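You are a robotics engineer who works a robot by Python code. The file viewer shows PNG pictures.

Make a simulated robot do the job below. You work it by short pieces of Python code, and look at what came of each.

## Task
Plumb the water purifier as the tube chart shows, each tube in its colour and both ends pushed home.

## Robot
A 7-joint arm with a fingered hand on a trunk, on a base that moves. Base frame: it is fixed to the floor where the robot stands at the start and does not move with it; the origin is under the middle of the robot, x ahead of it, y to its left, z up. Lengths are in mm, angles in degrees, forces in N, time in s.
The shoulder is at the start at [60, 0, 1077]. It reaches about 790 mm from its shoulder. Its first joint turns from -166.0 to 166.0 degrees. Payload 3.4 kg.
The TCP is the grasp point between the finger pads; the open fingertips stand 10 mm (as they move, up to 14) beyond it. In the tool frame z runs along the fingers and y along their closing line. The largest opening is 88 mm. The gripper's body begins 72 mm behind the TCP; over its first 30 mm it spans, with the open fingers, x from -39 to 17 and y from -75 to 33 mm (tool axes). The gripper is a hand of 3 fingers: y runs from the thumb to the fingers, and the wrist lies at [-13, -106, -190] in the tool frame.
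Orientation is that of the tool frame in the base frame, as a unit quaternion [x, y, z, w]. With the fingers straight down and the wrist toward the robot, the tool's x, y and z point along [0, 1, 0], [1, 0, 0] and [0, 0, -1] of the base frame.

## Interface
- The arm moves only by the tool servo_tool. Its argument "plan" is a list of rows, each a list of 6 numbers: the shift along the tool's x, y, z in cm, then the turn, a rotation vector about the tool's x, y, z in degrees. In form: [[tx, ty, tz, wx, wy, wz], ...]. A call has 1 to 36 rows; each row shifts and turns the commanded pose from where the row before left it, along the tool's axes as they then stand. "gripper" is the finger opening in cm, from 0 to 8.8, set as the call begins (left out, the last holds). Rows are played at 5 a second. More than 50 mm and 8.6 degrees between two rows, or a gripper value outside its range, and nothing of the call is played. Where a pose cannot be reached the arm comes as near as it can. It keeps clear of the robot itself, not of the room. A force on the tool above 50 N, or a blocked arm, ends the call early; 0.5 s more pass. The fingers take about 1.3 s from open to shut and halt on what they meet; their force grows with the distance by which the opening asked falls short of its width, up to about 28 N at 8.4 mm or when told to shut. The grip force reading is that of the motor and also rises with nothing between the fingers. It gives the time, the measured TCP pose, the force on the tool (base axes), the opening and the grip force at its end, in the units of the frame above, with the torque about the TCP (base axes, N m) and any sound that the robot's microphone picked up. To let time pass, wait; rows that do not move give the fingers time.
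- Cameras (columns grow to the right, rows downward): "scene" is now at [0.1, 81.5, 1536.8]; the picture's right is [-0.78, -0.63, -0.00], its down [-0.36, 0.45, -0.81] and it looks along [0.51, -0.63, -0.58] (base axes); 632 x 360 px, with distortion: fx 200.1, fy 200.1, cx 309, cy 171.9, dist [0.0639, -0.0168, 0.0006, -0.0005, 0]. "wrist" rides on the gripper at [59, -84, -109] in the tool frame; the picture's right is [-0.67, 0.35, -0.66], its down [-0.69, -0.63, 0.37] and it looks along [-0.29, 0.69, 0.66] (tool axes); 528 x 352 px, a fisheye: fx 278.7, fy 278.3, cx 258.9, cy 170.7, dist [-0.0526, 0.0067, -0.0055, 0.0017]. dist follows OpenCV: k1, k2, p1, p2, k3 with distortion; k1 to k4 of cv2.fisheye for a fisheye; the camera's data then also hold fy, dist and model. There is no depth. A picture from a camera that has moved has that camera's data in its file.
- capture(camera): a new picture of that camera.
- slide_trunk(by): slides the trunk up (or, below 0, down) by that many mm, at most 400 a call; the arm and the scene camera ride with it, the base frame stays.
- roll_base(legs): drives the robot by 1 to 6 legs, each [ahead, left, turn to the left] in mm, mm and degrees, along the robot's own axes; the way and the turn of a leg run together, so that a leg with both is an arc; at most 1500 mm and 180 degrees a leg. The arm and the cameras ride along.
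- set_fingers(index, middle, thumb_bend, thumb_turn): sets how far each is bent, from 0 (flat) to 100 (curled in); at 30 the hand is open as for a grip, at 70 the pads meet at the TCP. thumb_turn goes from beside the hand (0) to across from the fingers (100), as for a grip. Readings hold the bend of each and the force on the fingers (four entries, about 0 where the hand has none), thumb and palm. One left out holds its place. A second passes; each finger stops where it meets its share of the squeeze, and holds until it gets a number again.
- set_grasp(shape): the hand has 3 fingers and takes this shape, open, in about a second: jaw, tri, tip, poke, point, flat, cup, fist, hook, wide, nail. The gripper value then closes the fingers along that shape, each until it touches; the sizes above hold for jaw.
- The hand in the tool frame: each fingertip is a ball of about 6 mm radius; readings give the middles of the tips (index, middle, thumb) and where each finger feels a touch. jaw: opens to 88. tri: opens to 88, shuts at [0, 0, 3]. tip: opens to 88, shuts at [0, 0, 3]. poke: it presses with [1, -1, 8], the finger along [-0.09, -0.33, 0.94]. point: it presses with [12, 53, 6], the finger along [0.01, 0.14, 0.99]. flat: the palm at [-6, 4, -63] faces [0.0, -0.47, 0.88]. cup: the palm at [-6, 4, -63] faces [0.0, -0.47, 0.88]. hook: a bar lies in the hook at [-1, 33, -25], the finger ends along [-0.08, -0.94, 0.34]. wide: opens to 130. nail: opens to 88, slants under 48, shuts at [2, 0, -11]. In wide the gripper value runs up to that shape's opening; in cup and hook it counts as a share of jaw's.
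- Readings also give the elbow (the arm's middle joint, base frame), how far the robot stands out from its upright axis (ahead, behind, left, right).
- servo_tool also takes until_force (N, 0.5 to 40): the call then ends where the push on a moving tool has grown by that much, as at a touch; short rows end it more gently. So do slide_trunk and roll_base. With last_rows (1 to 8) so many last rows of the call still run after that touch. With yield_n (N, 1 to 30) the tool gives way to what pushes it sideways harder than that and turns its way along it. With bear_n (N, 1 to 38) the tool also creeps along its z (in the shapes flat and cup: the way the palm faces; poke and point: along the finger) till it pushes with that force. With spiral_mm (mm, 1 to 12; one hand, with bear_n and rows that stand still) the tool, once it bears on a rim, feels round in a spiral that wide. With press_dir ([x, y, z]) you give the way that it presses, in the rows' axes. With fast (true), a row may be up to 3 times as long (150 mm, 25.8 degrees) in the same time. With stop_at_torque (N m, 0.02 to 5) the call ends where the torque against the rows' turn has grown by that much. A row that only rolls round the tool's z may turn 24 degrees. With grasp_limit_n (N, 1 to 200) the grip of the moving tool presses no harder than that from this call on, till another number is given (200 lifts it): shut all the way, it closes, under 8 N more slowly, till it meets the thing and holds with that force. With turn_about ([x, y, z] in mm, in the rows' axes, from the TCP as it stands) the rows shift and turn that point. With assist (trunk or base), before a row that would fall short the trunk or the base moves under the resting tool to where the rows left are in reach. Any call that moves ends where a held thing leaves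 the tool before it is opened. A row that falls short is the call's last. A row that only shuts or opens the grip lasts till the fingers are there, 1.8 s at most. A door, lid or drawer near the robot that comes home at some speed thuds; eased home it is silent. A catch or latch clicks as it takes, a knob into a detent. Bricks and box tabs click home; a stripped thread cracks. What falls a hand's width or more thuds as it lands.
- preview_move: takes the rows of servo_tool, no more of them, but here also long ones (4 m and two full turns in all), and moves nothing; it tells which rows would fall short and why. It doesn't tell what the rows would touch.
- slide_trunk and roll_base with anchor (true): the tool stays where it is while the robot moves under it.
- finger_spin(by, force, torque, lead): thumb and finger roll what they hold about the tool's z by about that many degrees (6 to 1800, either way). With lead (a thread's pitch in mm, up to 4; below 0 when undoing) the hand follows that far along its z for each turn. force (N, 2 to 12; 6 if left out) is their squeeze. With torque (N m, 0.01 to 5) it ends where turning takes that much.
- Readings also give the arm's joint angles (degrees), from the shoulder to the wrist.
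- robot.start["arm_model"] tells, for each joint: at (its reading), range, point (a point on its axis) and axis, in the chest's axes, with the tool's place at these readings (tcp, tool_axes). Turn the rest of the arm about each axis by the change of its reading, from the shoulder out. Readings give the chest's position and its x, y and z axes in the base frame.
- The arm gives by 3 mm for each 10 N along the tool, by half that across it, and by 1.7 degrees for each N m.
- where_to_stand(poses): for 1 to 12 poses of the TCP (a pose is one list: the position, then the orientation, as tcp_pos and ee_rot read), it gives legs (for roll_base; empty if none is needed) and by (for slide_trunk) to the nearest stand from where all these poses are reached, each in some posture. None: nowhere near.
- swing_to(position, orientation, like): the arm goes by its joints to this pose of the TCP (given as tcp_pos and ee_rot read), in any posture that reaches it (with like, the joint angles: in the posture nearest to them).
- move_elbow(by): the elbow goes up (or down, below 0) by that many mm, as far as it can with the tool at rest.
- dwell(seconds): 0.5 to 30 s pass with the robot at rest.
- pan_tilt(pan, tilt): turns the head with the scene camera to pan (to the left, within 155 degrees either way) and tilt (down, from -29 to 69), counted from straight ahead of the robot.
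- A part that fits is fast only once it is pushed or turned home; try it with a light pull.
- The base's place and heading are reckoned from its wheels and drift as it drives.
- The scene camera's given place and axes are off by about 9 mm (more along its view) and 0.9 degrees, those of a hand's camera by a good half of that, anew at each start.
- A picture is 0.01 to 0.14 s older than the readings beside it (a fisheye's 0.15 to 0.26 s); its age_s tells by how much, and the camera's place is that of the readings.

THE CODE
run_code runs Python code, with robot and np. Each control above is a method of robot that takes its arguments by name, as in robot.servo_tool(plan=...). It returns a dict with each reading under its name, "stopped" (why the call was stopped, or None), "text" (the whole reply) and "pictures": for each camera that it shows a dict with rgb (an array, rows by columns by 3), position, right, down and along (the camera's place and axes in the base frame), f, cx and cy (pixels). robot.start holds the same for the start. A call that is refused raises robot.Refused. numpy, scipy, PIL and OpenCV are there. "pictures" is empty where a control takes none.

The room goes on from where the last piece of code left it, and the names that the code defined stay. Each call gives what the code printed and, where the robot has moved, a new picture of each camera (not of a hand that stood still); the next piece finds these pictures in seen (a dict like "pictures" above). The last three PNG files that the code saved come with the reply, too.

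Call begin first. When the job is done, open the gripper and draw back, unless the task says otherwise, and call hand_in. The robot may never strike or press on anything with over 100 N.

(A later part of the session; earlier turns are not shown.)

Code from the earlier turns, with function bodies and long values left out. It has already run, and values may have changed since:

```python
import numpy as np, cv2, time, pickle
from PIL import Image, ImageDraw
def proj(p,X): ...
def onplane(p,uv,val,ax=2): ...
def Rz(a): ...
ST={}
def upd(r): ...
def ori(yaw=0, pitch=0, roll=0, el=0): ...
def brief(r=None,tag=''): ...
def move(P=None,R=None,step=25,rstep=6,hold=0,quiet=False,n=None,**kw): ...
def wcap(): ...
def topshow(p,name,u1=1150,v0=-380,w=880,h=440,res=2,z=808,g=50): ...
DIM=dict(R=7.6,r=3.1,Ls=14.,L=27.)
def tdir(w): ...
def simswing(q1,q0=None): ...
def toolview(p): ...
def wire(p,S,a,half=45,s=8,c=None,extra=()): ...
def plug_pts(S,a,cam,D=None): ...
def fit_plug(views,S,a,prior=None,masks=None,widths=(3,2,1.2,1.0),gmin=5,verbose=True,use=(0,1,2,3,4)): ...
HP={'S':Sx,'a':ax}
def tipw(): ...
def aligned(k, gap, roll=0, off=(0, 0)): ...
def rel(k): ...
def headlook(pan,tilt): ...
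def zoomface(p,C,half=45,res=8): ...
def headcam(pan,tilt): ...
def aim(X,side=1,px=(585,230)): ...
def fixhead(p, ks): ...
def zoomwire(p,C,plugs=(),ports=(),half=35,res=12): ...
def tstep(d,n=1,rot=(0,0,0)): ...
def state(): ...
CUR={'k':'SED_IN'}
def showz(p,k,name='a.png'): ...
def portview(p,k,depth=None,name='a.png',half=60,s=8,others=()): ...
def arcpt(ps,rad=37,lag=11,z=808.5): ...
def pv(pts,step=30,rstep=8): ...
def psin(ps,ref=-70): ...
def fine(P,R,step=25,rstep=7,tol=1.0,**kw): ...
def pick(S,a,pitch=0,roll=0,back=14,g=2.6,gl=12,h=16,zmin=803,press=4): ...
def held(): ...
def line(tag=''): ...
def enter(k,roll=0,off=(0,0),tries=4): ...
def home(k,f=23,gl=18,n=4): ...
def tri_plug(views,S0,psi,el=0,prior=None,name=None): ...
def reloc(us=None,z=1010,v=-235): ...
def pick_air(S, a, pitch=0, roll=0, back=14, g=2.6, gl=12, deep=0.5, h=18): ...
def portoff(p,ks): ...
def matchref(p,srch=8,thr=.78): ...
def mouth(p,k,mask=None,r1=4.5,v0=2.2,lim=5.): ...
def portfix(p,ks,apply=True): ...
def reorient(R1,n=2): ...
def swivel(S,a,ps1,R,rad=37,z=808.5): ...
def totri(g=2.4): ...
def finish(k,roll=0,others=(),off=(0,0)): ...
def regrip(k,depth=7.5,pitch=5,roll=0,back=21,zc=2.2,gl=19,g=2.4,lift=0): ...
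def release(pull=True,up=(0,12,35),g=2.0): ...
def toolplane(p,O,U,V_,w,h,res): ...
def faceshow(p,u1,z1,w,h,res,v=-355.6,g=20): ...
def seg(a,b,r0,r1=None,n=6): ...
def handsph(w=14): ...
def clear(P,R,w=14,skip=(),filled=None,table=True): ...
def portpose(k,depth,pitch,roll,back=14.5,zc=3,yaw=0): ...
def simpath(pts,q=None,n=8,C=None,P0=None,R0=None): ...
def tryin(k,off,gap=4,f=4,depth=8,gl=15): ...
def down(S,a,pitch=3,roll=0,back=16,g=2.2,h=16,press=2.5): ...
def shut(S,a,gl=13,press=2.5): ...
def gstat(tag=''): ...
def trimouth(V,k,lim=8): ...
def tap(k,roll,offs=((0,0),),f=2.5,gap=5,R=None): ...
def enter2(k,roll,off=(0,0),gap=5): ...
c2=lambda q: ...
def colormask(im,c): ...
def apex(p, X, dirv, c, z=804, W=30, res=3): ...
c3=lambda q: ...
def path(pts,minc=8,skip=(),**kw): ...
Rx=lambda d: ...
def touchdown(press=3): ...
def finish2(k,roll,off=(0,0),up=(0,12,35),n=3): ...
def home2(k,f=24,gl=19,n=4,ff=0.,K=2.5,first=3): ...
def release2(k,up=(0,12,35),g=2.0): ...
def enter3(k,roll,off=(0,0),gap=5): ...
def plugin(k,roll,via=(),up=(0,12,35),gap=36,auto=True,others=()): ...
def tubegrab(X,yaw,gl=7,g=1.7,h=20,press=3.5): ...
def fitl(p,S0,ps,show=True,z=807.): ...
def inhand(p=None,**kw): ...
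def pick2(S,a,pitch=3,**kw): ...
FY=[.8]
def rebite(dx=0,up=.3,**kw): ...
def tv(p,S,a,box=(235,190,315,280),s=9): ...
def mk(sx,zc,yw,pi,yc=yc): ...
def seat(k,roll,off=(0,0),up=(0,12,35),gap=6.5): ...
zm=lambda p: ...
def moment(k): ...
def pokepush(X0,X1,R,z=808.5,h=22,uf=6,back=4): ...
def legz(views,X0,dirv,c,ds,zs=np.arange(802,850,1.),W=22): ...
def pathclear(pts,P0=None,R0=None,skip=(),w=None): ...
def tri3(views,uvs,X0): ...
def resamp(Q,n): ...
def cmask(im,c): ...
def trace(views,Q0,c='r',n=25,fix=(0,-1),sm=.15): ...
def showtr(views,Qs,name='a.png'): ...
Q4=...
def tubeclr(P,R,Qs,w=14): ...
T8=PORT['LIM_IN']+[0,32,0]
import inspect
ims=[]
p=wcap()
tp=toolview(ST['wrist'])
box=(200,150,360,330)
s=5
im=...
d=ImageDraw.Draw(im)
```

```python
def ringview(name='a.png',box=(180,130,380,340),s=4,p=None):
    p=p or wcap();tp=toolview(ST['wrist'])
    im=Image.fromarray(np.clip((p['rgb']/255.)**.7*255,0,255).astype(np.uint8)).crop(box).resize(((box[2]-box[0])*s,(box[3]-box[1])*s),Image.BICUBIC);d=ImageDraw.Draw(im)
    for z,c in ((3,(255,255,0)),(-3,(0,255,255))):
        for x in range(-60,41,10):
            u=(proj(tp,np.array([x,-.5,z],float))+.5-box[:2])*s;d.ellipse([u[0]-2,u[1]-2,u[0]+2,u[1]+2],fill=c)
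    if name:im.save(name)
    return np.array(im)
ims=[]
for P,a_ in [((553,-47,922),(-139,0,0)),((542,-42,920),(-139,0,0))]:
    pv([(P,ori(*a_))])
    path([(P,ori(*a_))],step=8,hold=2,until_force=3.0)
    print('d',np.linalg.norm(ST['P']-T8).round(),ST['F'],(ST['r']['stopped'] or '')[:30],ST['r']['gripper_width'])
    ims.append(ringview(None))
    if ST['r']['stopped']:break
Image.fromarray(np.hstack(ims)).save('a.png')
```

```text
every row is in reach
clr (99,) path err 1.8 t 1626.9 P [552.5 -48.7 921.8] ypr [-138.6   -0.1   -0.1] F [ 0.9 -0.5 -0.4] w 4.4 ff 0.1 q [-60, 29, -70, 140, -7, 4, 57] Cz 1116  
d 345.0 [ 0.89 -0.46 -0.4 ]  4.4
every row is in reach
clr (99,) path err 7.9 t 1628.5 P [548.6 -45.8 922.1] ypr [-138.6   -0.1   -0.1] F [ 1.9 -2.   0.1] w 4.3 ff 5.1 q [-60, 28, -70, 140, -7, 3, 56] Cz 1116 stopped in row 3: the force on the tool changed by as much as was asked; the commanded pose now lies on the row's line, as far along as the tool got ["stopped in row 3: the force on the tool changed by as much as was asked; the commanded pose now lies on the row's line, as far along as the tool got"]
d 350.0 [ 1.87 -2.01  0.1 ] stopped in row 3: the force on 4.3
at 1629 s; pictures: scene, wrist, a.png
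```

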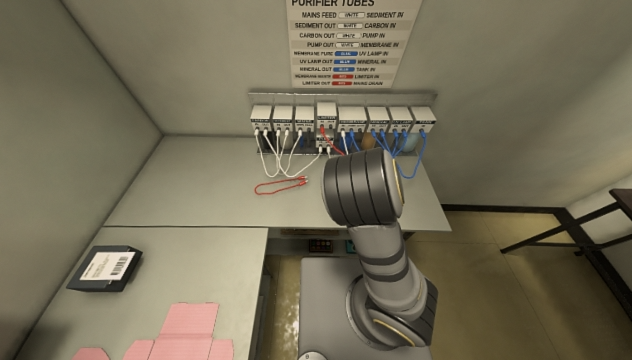

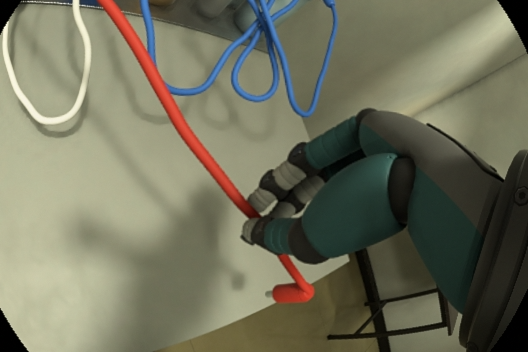

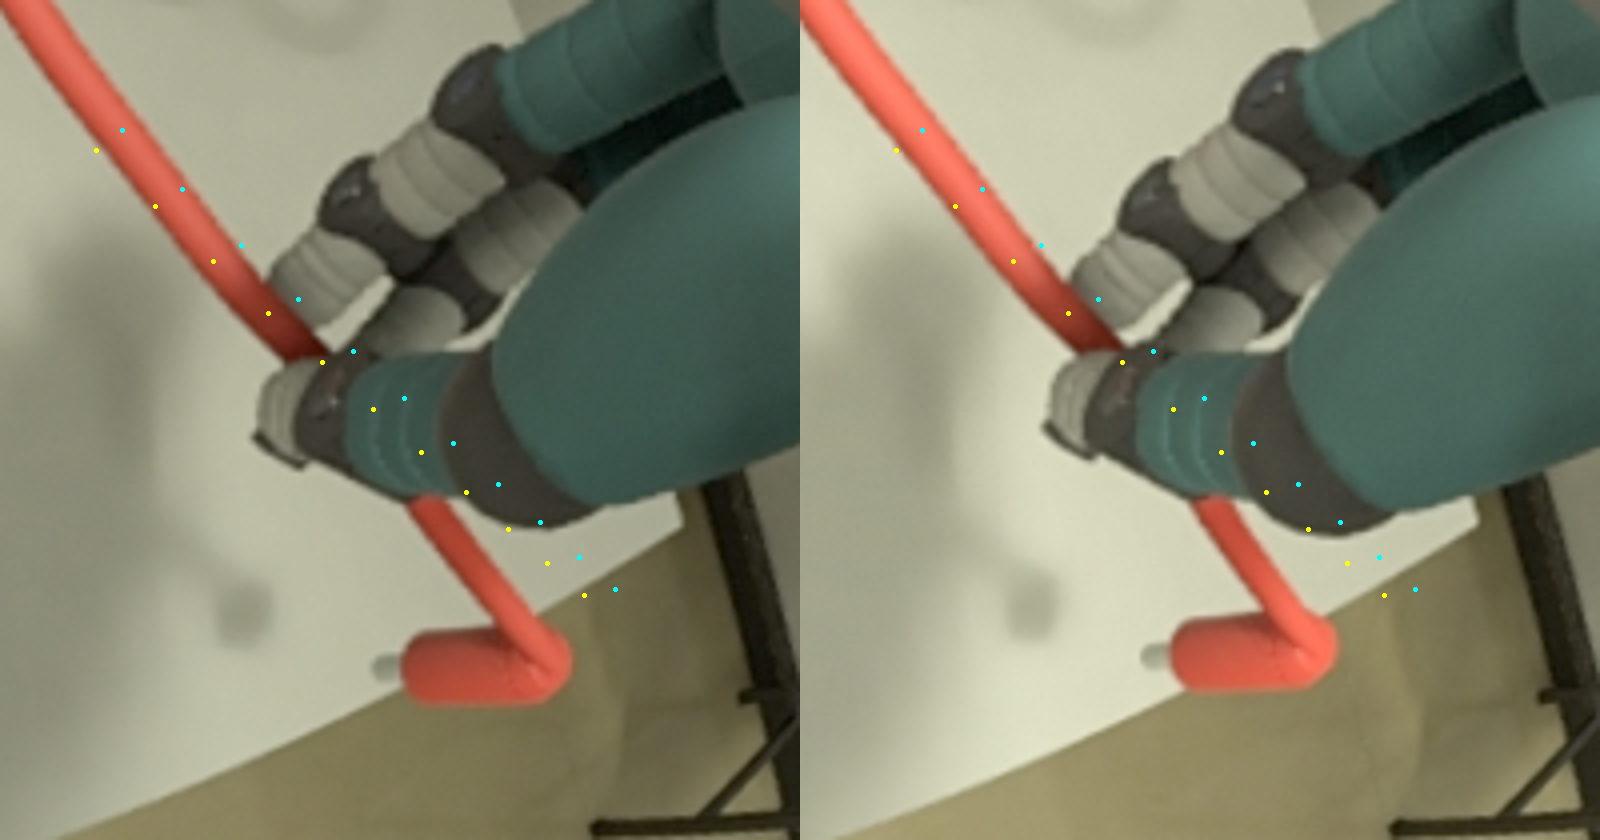

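```python
pts=[((600,-70,895),ori(-122,0,0)),((640,-78,868),ori(-105,0,0))]
pv(pts);print(tubeclr(np.array([700,-88,811.]),ori(-100,0,0),[Q4]),tubeclr(np.array([620,-80,811.]),ori(-100,0,0),[Q4]))
path(pts,step=8,rstep=4,hold=2,until_force=3.0)
p=wcap();Image.fromarray(p['rgb']).resize((1056,704),Image.BICUBIC).save('a.png')
```

```text
every row is in reach
[(31, 'finger', [665, -156, 840])] [(33, 'finger', [641, -153, 848])]
clr (99,) path err 0.5 t 1633.8 P [640.1 -77.6 867.8] ypr [-105.   -0.    0.] F [0.4 0.6 1.4] w 2.2 ff 0.4 q [-44, 32, -44, 138, -19, -17, 48] Cz 1116
at 1634 s; pictures: scene, wrist, a.png
```

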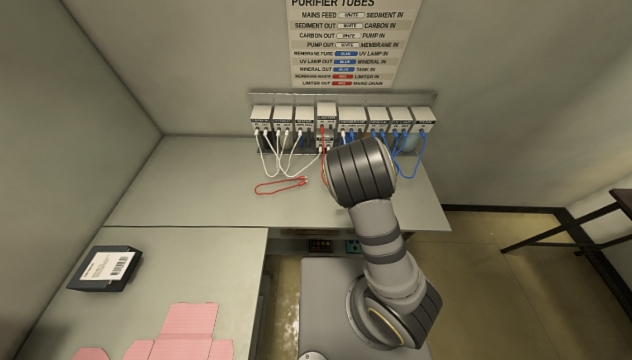

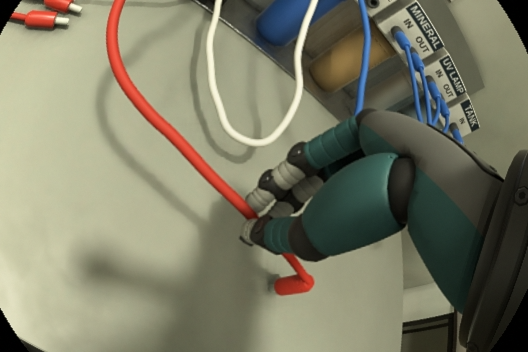

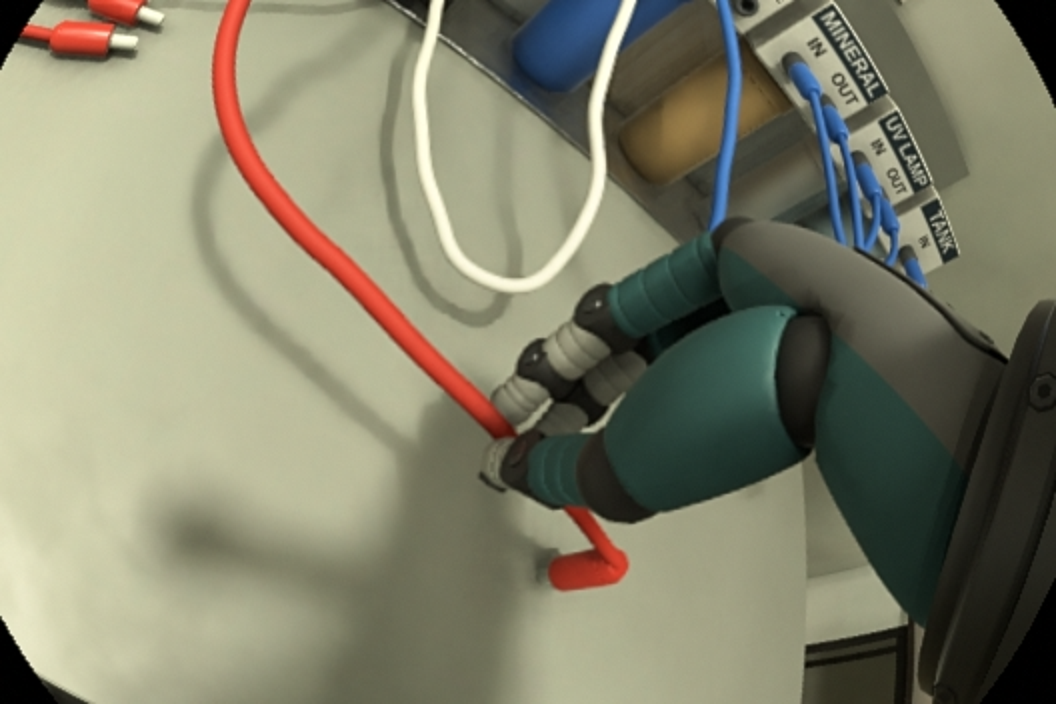

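```python
pts=[((650,-80,848),ori(-102,0,0)),((672,-84,830),ori(-100,0,0)),((690,-87,818),ori(-100,0,0))]
pv(pts)
path(pts,step=5,rstep=4,hold=2,until_force=3.5)
p=wcap();Image.fromarray(p['rgb']).resize((1056,704),Image.BICUBIC).save('a.png')
```

```text
every row is in reach
clr (np.float64(70.0), 'table', 'body') path err 2.3 t 1637.7 P [689.5 -89.2 817.6] ypr [-100.4   -0.1    0. ] F [ 0.6 -0.8  0.3] w 2.3 ff 0.4 q [-48, 46, -38, 131, -12, -22, 51] Cz 1115
at 1638 s; pictures: scene, wrist, a.png
```

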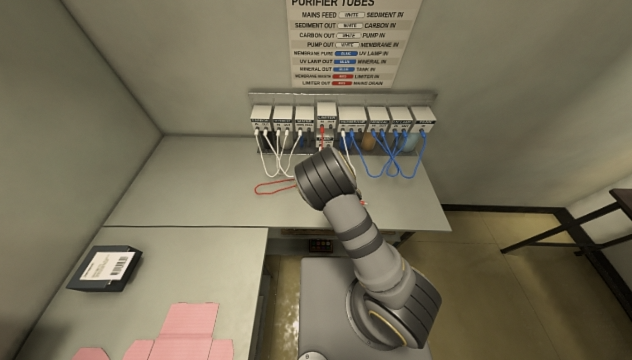

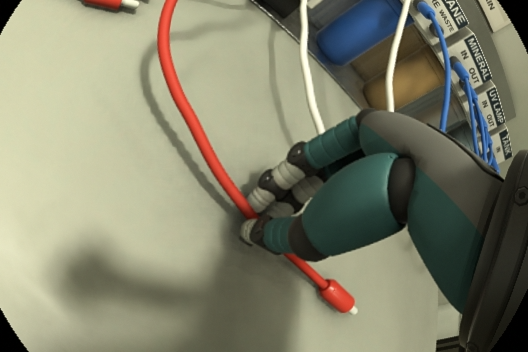

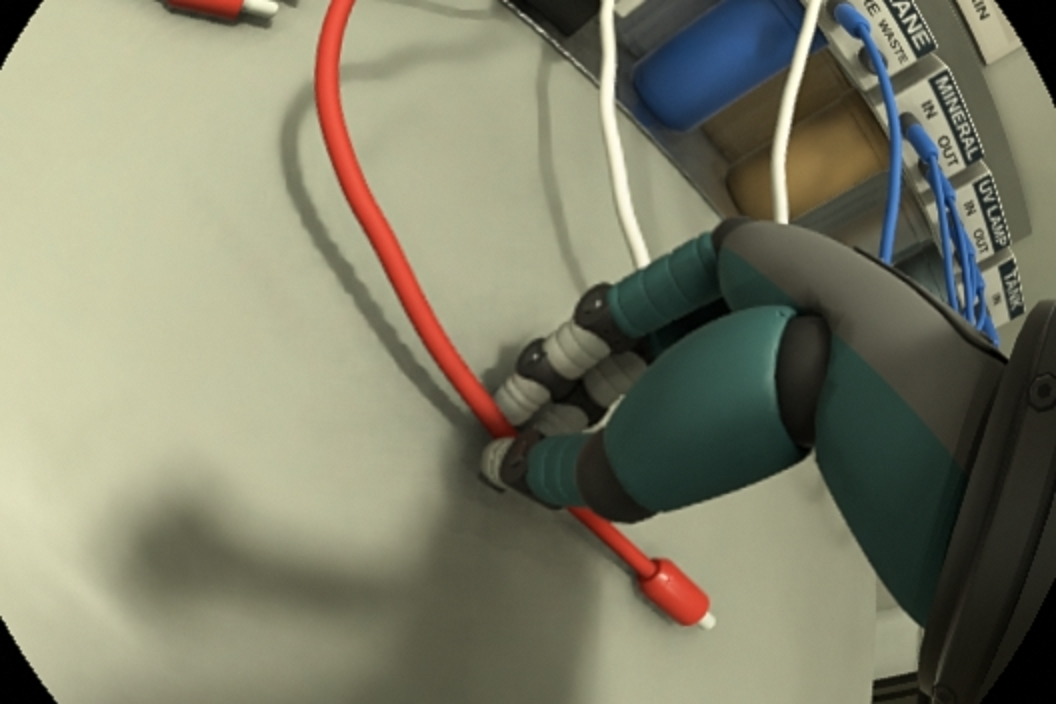

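```python
r=upd(robot.servo_tool(plan=tstep((0,0,-10),5),until_force=2.5));brief(r,'dn')
touchdown(2.5)
a0=wcap()['rgb']
r=upd(robot.servo_tool(plan=[[0]*6]*4,gripper=1.5));brief(r,'open');gstat()
p=wcap()
Image.fromarray(np.vstack([a0,p['rgb']])).resize((792,1056),Image.BICUBIC).save('a.png')
```

```text
dn t 1639.4 P [690.  -88.9 809.1] ypr [-100.4   -0.1   -0.1] F [-0.5 -0.4  1.1] w 2.3 ff 0.7 q [-47, 48, -38, 131, -12, -23, 51] Cz 1115 stopped in row 5: the force on the tool changed by as much as was asked; the commanded pose now lies on the row's line, as far along as the tool got ["stopped in row 5: the force on the tool changed by as much as was asked; the commanded pose now lies on the row's line, as far along as the tool got"]
touch z 809.0 [-2.3 -0.7  3.5] [0.0, 0.0, 0.0, 0.0, 3.1, 0.0] [None, None, [4.8, -11.6, 10.1]]
open t 1642.2 P [690.4 -88.7 808.7] ypr [-100.4   -0.2   -0.2] F [-0.1 -0.2  2.4] w 14.8 ff 0.0 q [-47, 48, -38, 131, -12, -23, 51] Cz 1115  
 w 14.8 tips [[6.6, 12.9, 3.1], [-6.8, 12.9, 3.7], [-0.2, -15.7, 1.7]] dz [np.float64(6.5), None, np.float64(8.0)] ff [1.9, 0.1] 0.5
at 1642 s; pictures: scene, wrist, a.png
```

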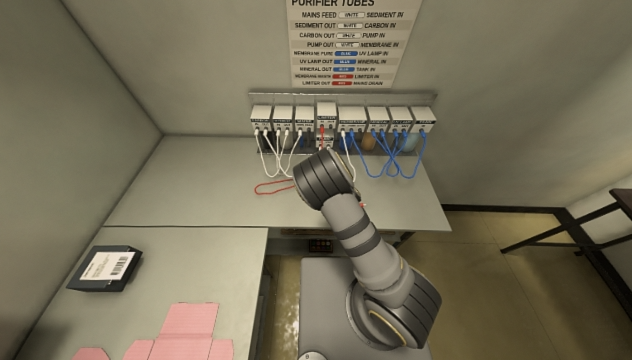

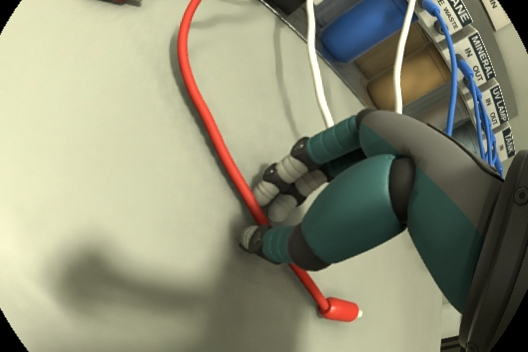

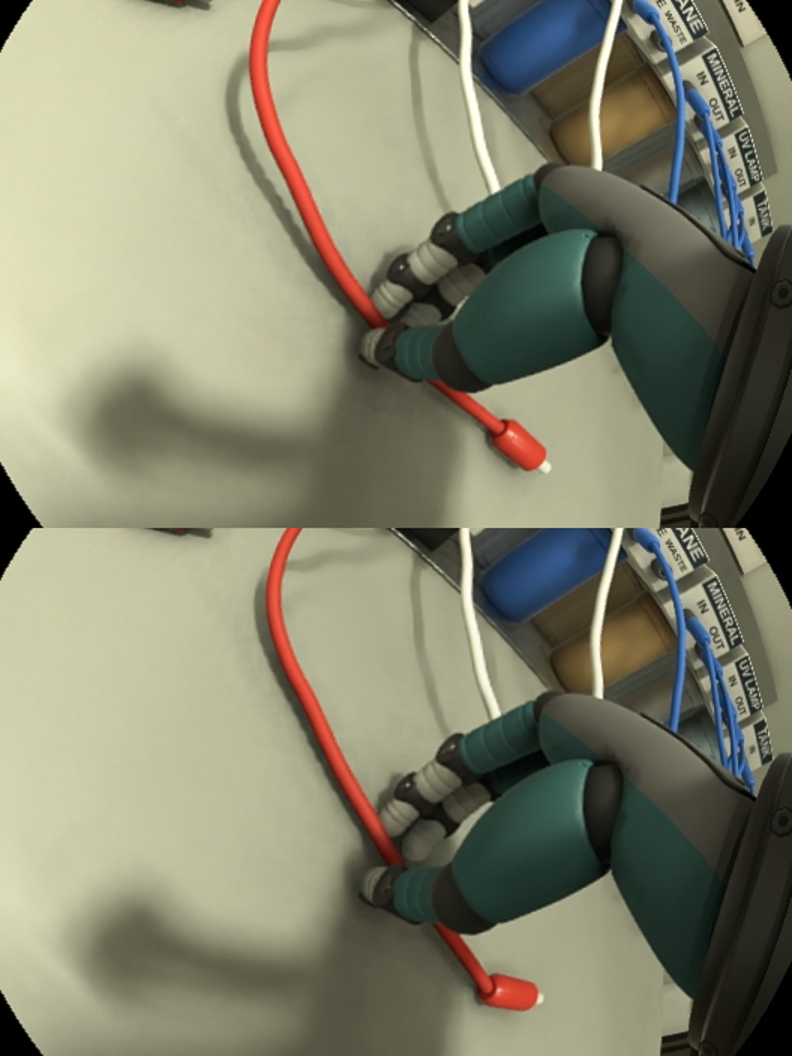

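```python
p=wcap()
for uv in [(361,314),(356,313),(322,308),(310,285),(295,264),(263,222),(240,185),(215,140),(196,95),(183,50)]:
    print(uv,onplane(p,np.array(uv,float),807 if uv[0]>320 else 803.5).round(1))
topshow(p,'a.png',u1=860,v0=-220,w=320,h=220,res=4,z=806,g=20)
```

```text
(361, 314) [584.8 -62.6 807. ]
(356, 313) [592.1 -61.9 807. ]
(322, 308) [631.6 -56.3 807. ]
(310, 285) [642.  -68.6 803.5]
(295, 264) [657.5 -76.4 803.5]
(263, 222) [686.3 -89.1 803.5]
(240, 185) [ 706.5 -100.8  803.5]
(215, 140) [ 729.6 -115.8  803.5]
(196, 95) [ 752.  -134.7  803.5]
(183, 50) [ 776.7 -160.9  803.5]
at 1642 s; pictures: a.png
```

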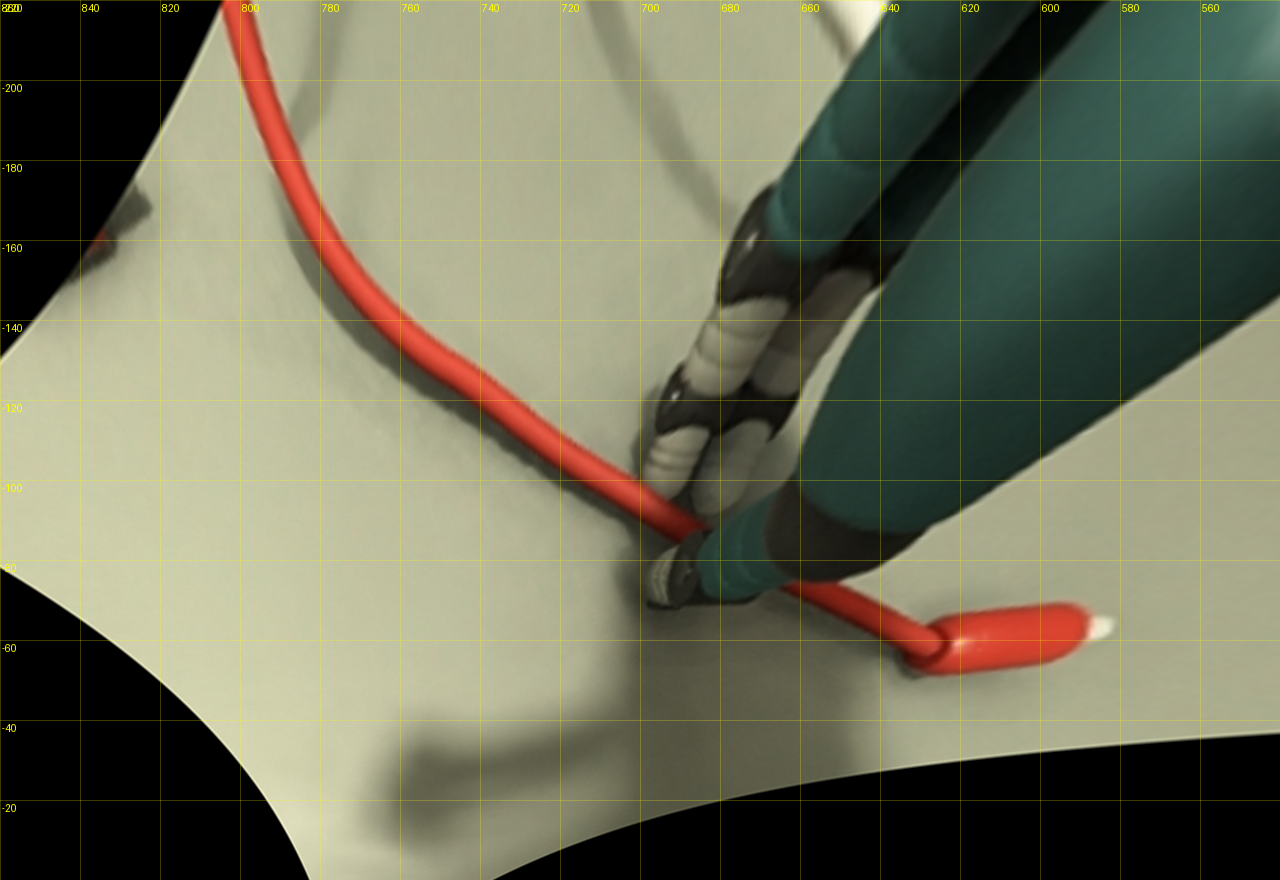

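```python
move(ST['P']+[0,0,1.8],quiet=True,hold=1,gripper=2.4)
p=wcap();a0=np.array(topshow(p,'t.png',u1=800,v0=-160,w=240,h=140,res=4,z=806,g=20))
path([(ST['P']+[-26,15,0],ST['R'])],step=5,hold=2,until_force=4,minc=3)
p=wcap();a1=np.array(topshow(p,'t.png',u1=800,v0=-160,w=240,h=140,res=4,z=806,g=20))
Image.fromarray(np.vstack([a0,a1])).save('a.png')
```

```text
clr (np.float64(61.6), 'table', 'body') path err 1.5 t 1646.5 P [664.2 -73.7 811. ] ypr [-100.4   -0.     0. ] F [-0.7 -0.3 -0.6] w 24.6 ff 0.0 q [-44, 47, -38, 134, -14, -28, 50] Cz 1115
at 1646 s; pictures: scene, wrist, t.png, a.png
```

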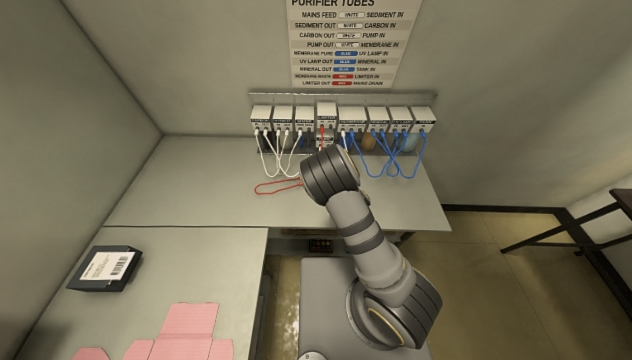

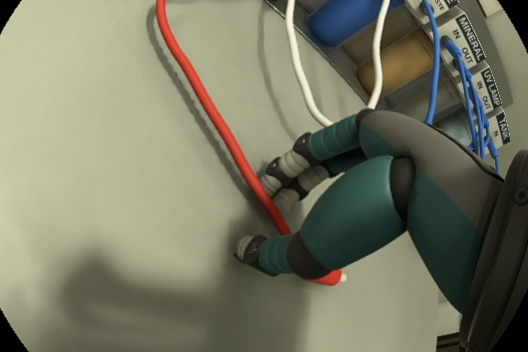

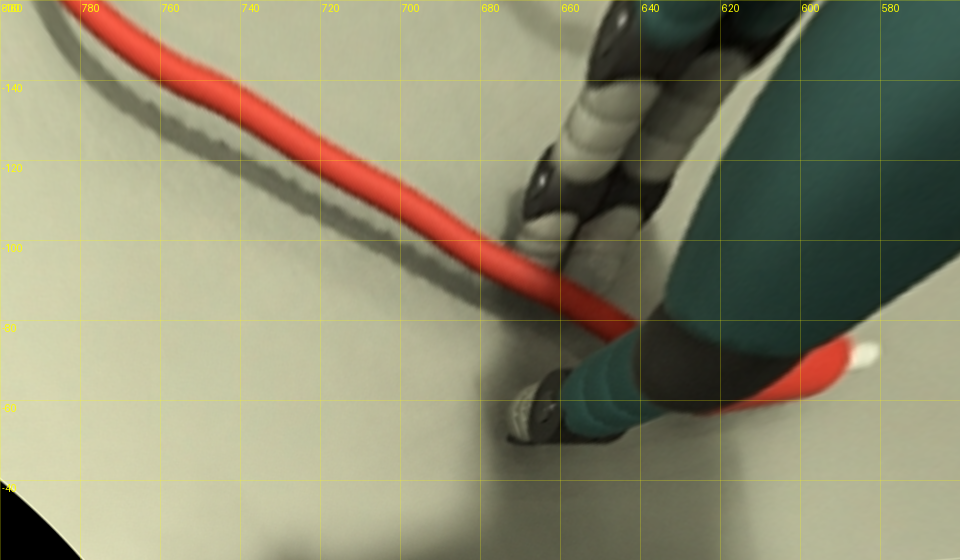

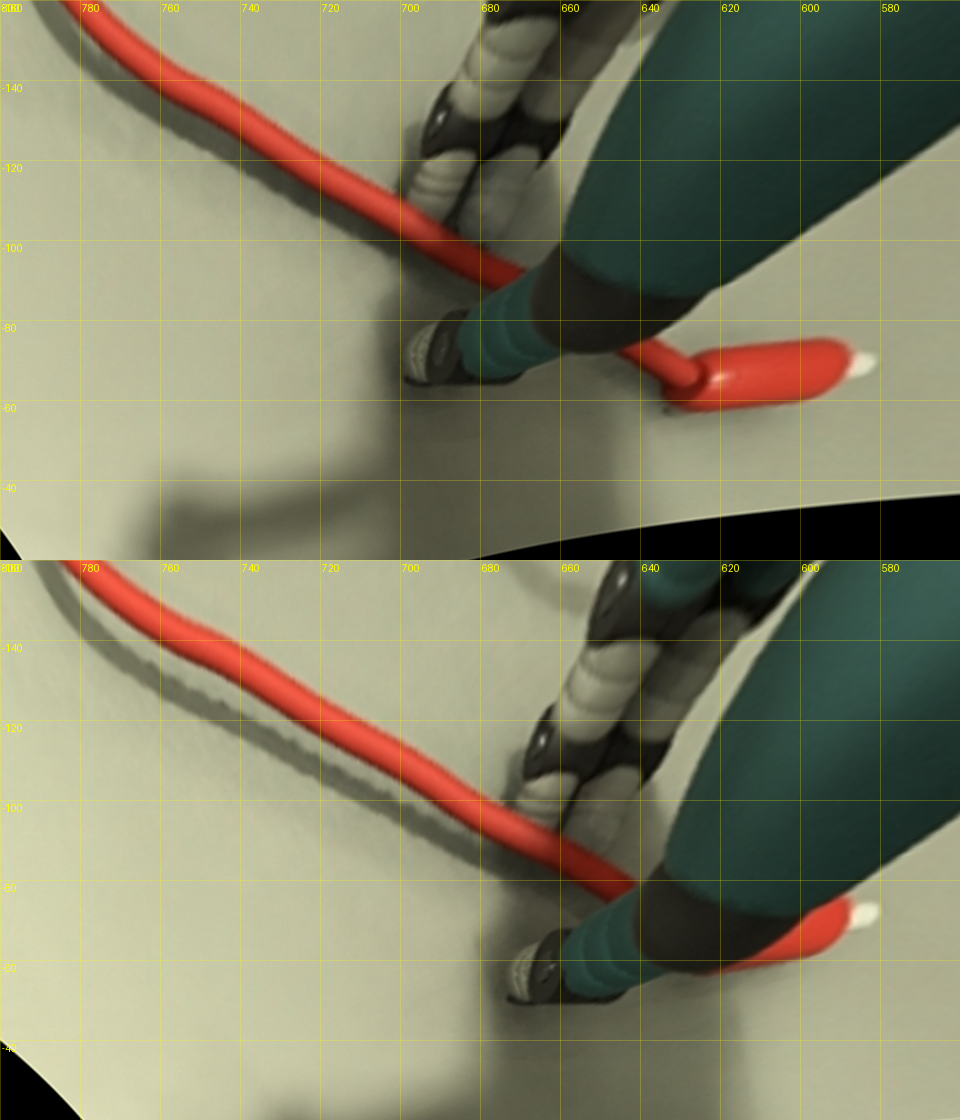

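```python
def fenceview(name='a.png',half=(100,70),res=5):
    p=wcap();u=ST['P'][0];v=ST['P'][1]
    im=topshow(p,name,u1=int(u/10)*10+80,v0=int(v/10)*10-70,w=180,h=110,res=res,z=807,g=10)
    d=ImageDraw.Draw(im);u1=int(u/10)*10+80;v0=int(v/10)*10-70
    for t in ST['r']['fingertips']:
        X=ST['P']+ST['R']@np.array(t);c=((u1-X[0])*res,(X[1]-v0)*res);d.ellipse([c[0]-6*res,c[1]-6*res,c[0]+6*res,c[1]+6*res],outline=(0,255,255))
    im.save(name);return np.array(im)
path([((646,-65,810.5),ori(-90,0,0))],step=4,rstep=3,hold=2,until_force=4,minc=3)
a=fenceview('a.png');ringview('b.png')
```

```text
clr (np.float64(62.5), 'table', 'body') path err 1.9 t 1648.2 P [645.7 -63.5 809.4] ypr [-89.8  -0.1  -0.2] F [0.5 0.2 0.6] w 24.6 ff 0.1 q [-36, 47, -38, 136, -27, -38, 46] Cz 1115
at 1648 s; pictures: scene, wrist, a.png, b.png
```

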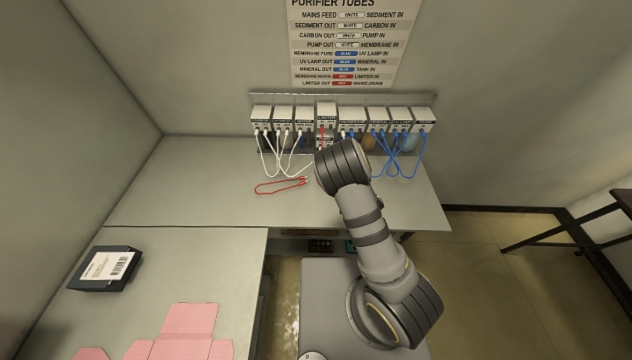

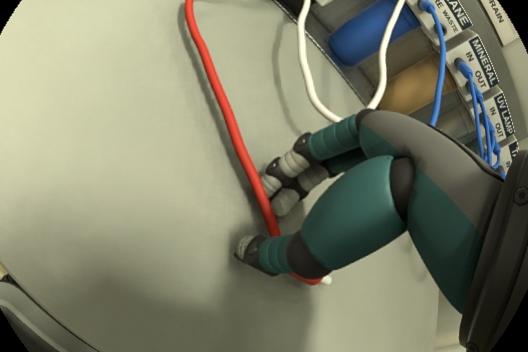

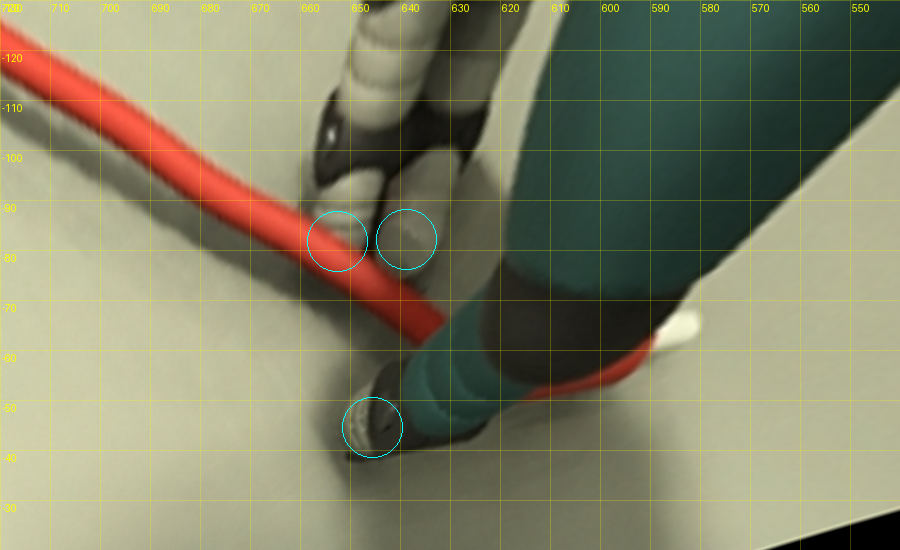

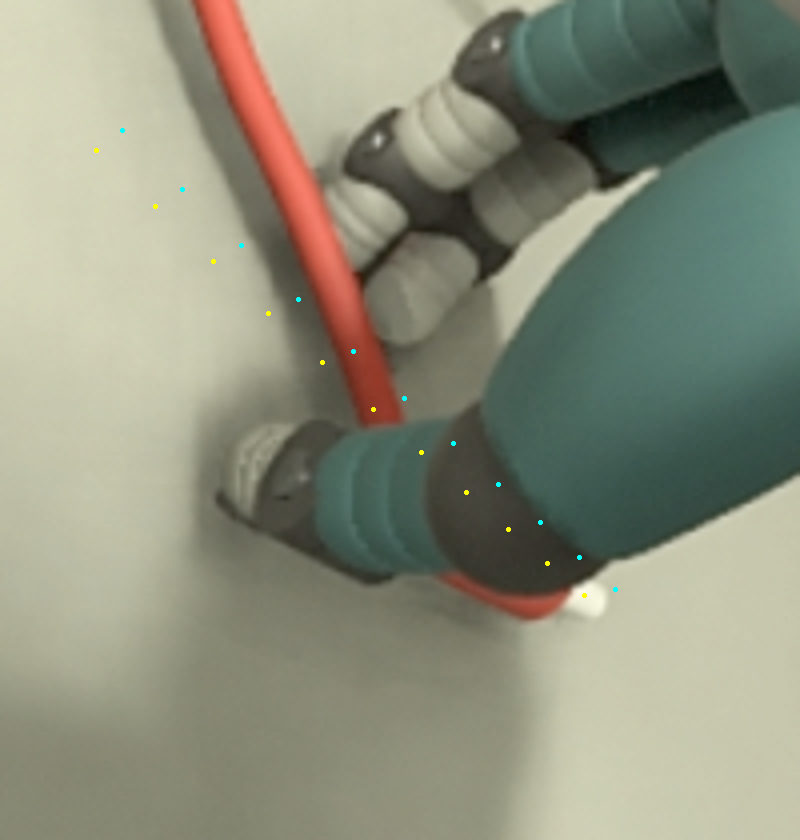

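```python
path([((629,-57,810.2),ori(-84,1.5,0))],step=3,rstep=3,hold=2,until_force=4,minc=3)
a=fenceview('a.png');ringview('b.png')
```

```text
clr (np.float64(61.8), 'table', 'body') path err 2.8 t 1650.2 P [629.1 -59.6 811.2] ypr [-84.    1.4   0.1] F [-0.4  0.2 -0.4] w 24.6 ff 0.0 q [-34, 48, -41, 137, -34, -42, 44] Cz 1115
at 1650 s; pictures: scene, wrist, a.png, b.png
```

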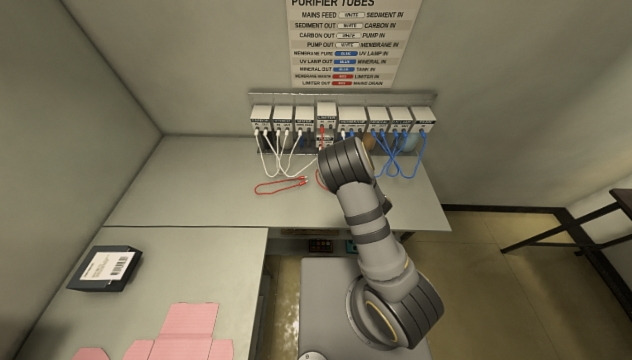

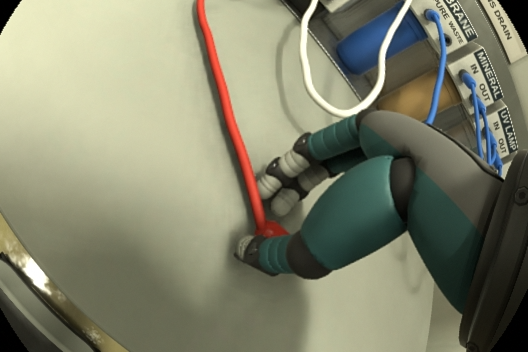

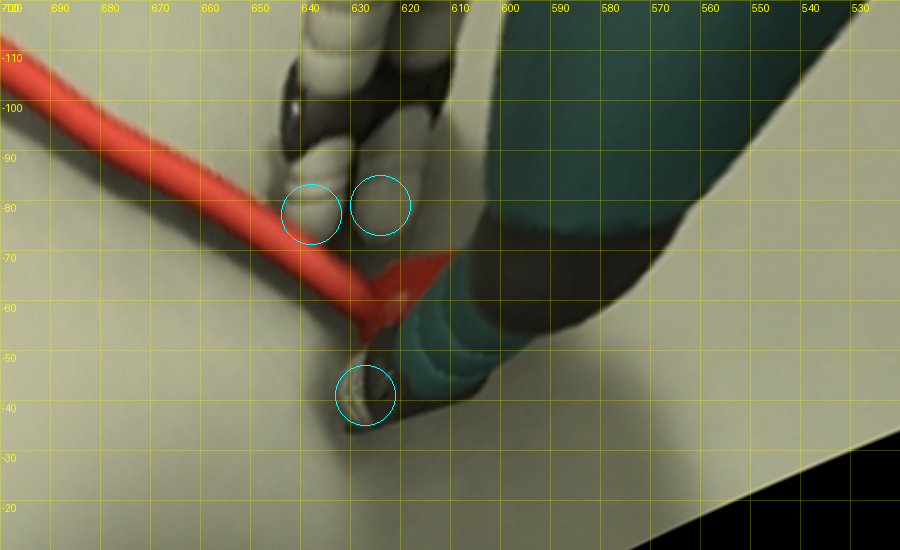

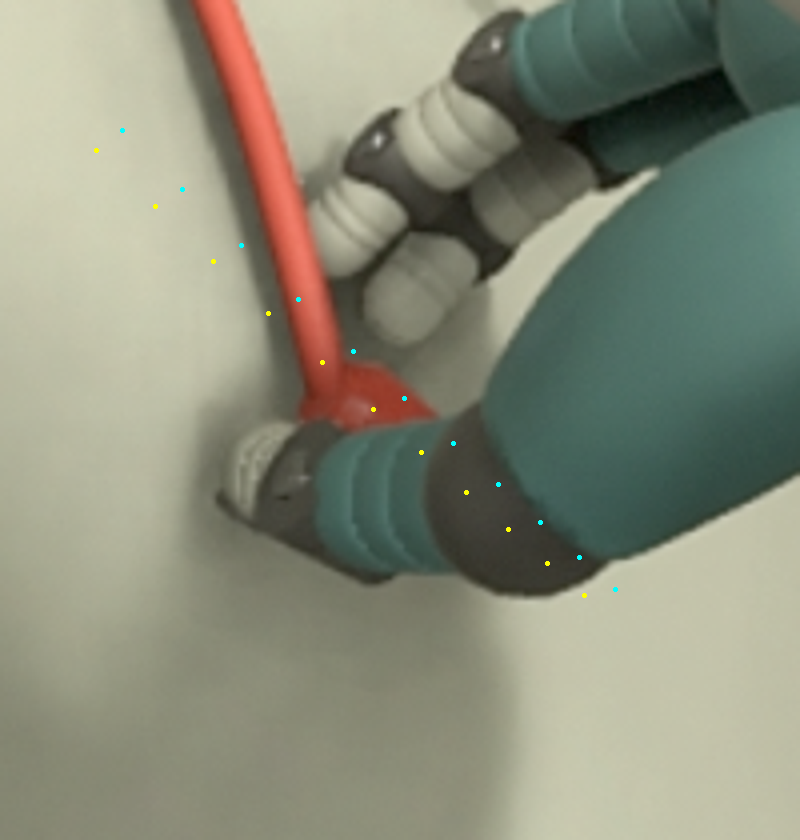

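```python
path([(ST['P']+[-15,-.5,-.3],ori(-84,3,0))],step=2.5,rstep=3,hold=2,until_force=4,minc=3)
a=fenceview('a.png');ringview('b.png')
```

```text
clr (np.float64(62.6), 'table', 'body') path err 1.9 t 1652.4 P [615.4 -58.8 810.9] ypr [-83.9   2.9   0.1] F [ 0.3 -0.6  0. ] w 24.6 ff 0.1 q [-33, 49, -42, 136, -35, -43, 43] Cz 1115
at 1652 s; pictures: scene, wrist, a.png, b.png
```

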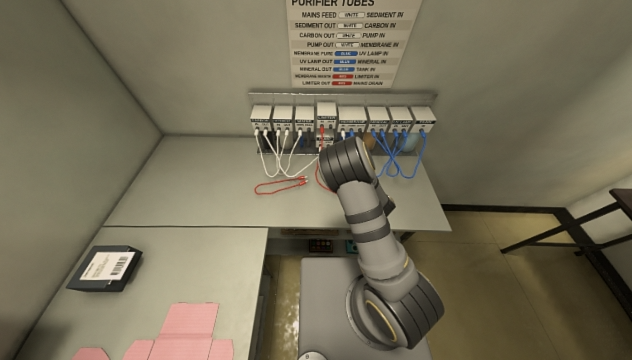

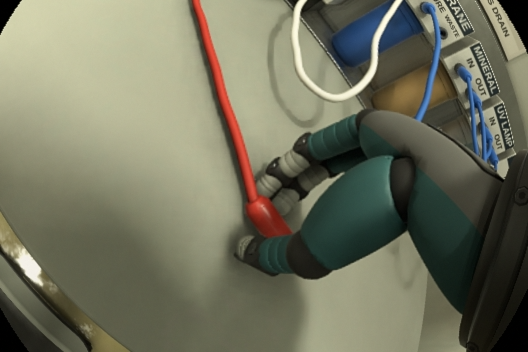

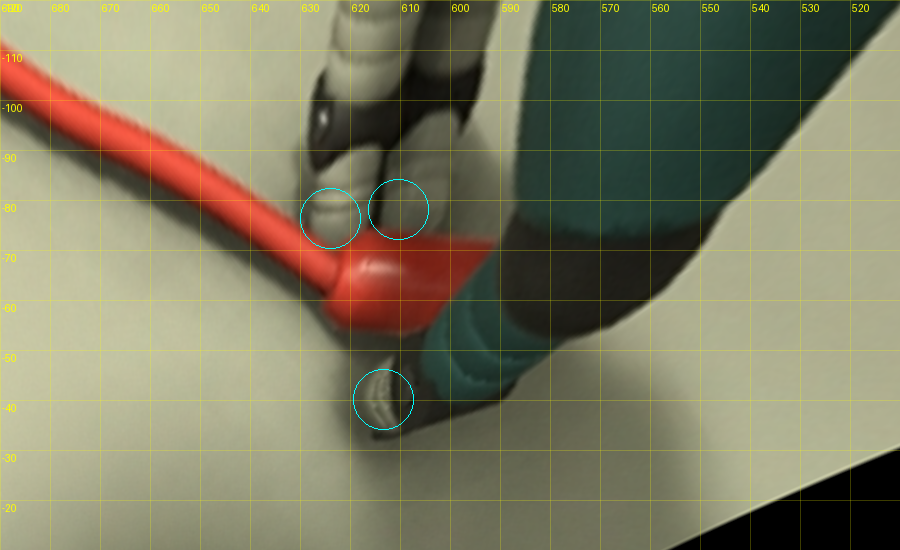

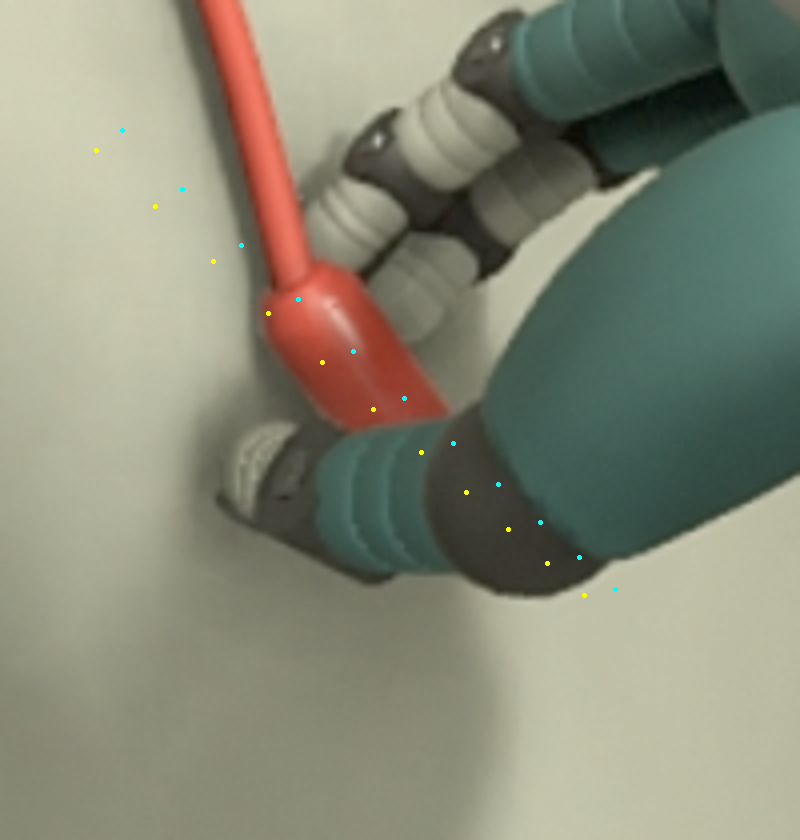

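```python
r=upd(robot.servo_tool(plan=tstep((-5,-1.5,0),2)+[[0]*6]*2));brief(r)
a=fenceview('a.png')
p=ST['w'];S,av=fitl(p,(592,-64),-88)
print('tool',((S-ST['P'])@ST['R']).round(1))
```

```text
t 1653.3 P [609.2 -59.8 811.7] ypr [-84.1   2.9   0.2] F [ 0.3 -1.   0. ] w 24.6 ff 0.0 q [-32, 49, -42, 136, -36, -43, 43] Cz 1115  
fit S [592. -64. 807.] a [-0.999, -0.035, 0.0] psi,el [-88.   0.] n [[0, 0, 0, 0, 0]] rms 0.00
tool [-17.3   2.5   5.6]
at 1653 s; pictures: scene, wrist, a.png, f.png
```

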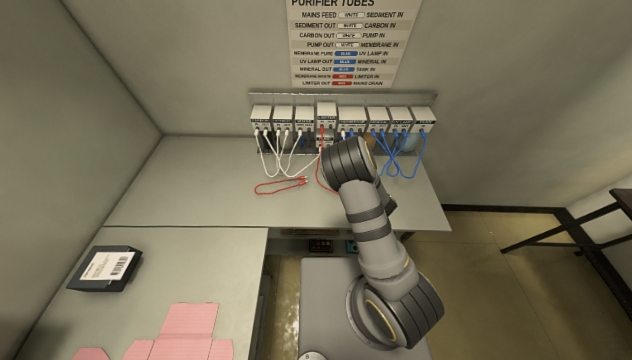

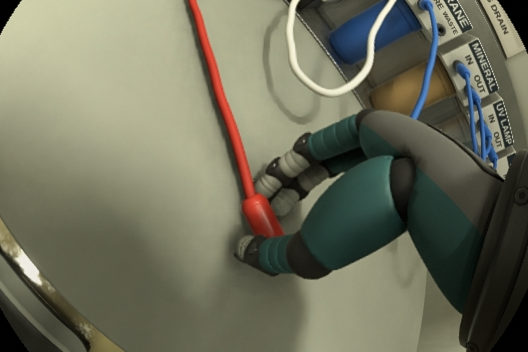

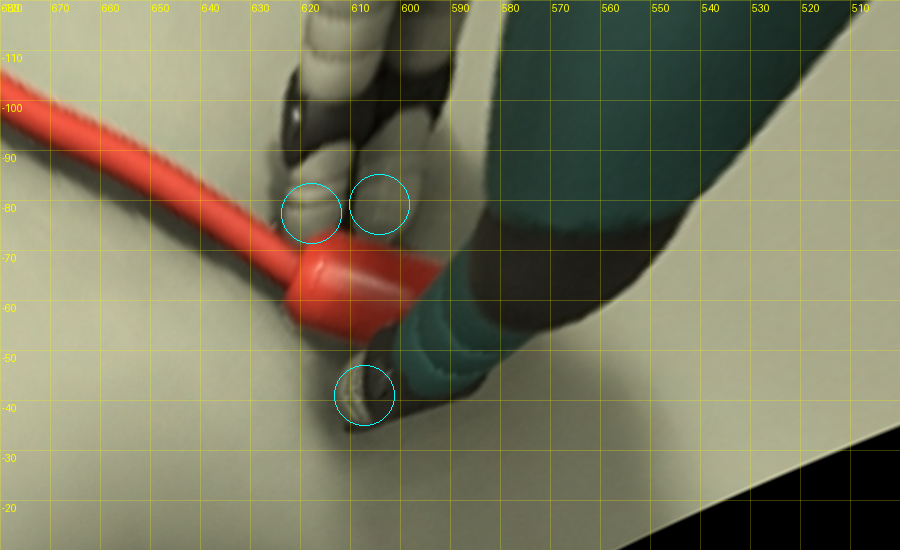

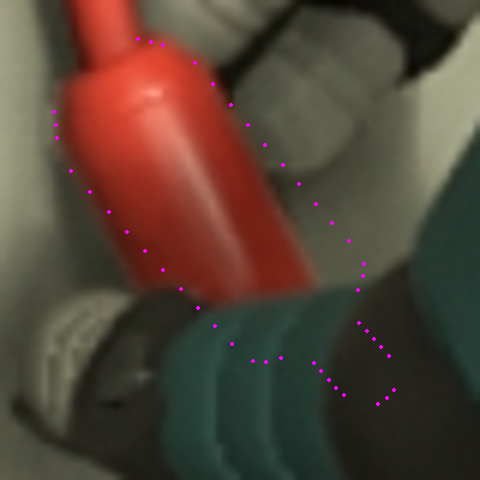

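```python
move(ST['P']+[-1,-1.5,0],ori(-92,3,0),rstep=3,hold=1,quiet=True)
touchdown();ST['wdown']=wcap();a=fenceview('a.png')
r=upd(robot.servo_tool(plan=tstep((0,0,.3),1)+[[0]*6]))
r=upd(robot.servo_tool(plan=[[0]*6]*2,gripper=0,grasp_limit_n=13));brief(r,'shut');gstat()
FY.clear();HP['p0']=3;HP.pop('raw',None);CUR['t0']=r['time'];HP['S'],HP['a']=mk(-16.5,3,0,3)
if r['gripper_width']>4:
    move(ST['P']+[0,0,15],step=8,quiet=True);wcap();inhand();gstat()
```

```text
touch z 809.5 [ 0.4 -0.4  2.7] [2.6, 0.0, 0.0, 0.0, 0.1, 0.1] [[11.0, 17.5, 9.9], None, None]
shut t 1657.3 P [608.4 -61.6 810.2] ypr [-91.7   3.1  -0.3] F [ 0.5 -0.3  4.2] w 9.2 ff 13.1 q [-34, 49, -41, 136, -28, -39, 45] Cz 1115  
 w 9.2 tips [[7.1, 11.0, 4.2], [-7.5, 8.5, 3.0], [0.3, -12.2, 1.9]] dz [np.float64(2.0), np.float64(0.5), np.float64(-0.3)] ff [9.7, 5.7] 11.4
inhand S [-15.8  -2.1   4.2] zc 2.1 yaw -0.2 pitch 7.6 grid [  1.75   6.   -16.  ] sc 4.87 w 9.5 touch z [2.8, 2.8, 1.4]
   blend yaw -2.3 pitch 4.8 S [-15.8  -2.6   3.4]
 w 9.5 tips [[6.9, 9.7, 3.7], [-7.3, 8.8, 3.0], [0.2, -13.1, 2.5]] dz [np.float64(-0.9), np.float64(-0.2), np.float64(-1.1)] ff [6.6, 5.9] 12.1
at 1658 s; pictures: scene, wrist, a.png, h.png
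```

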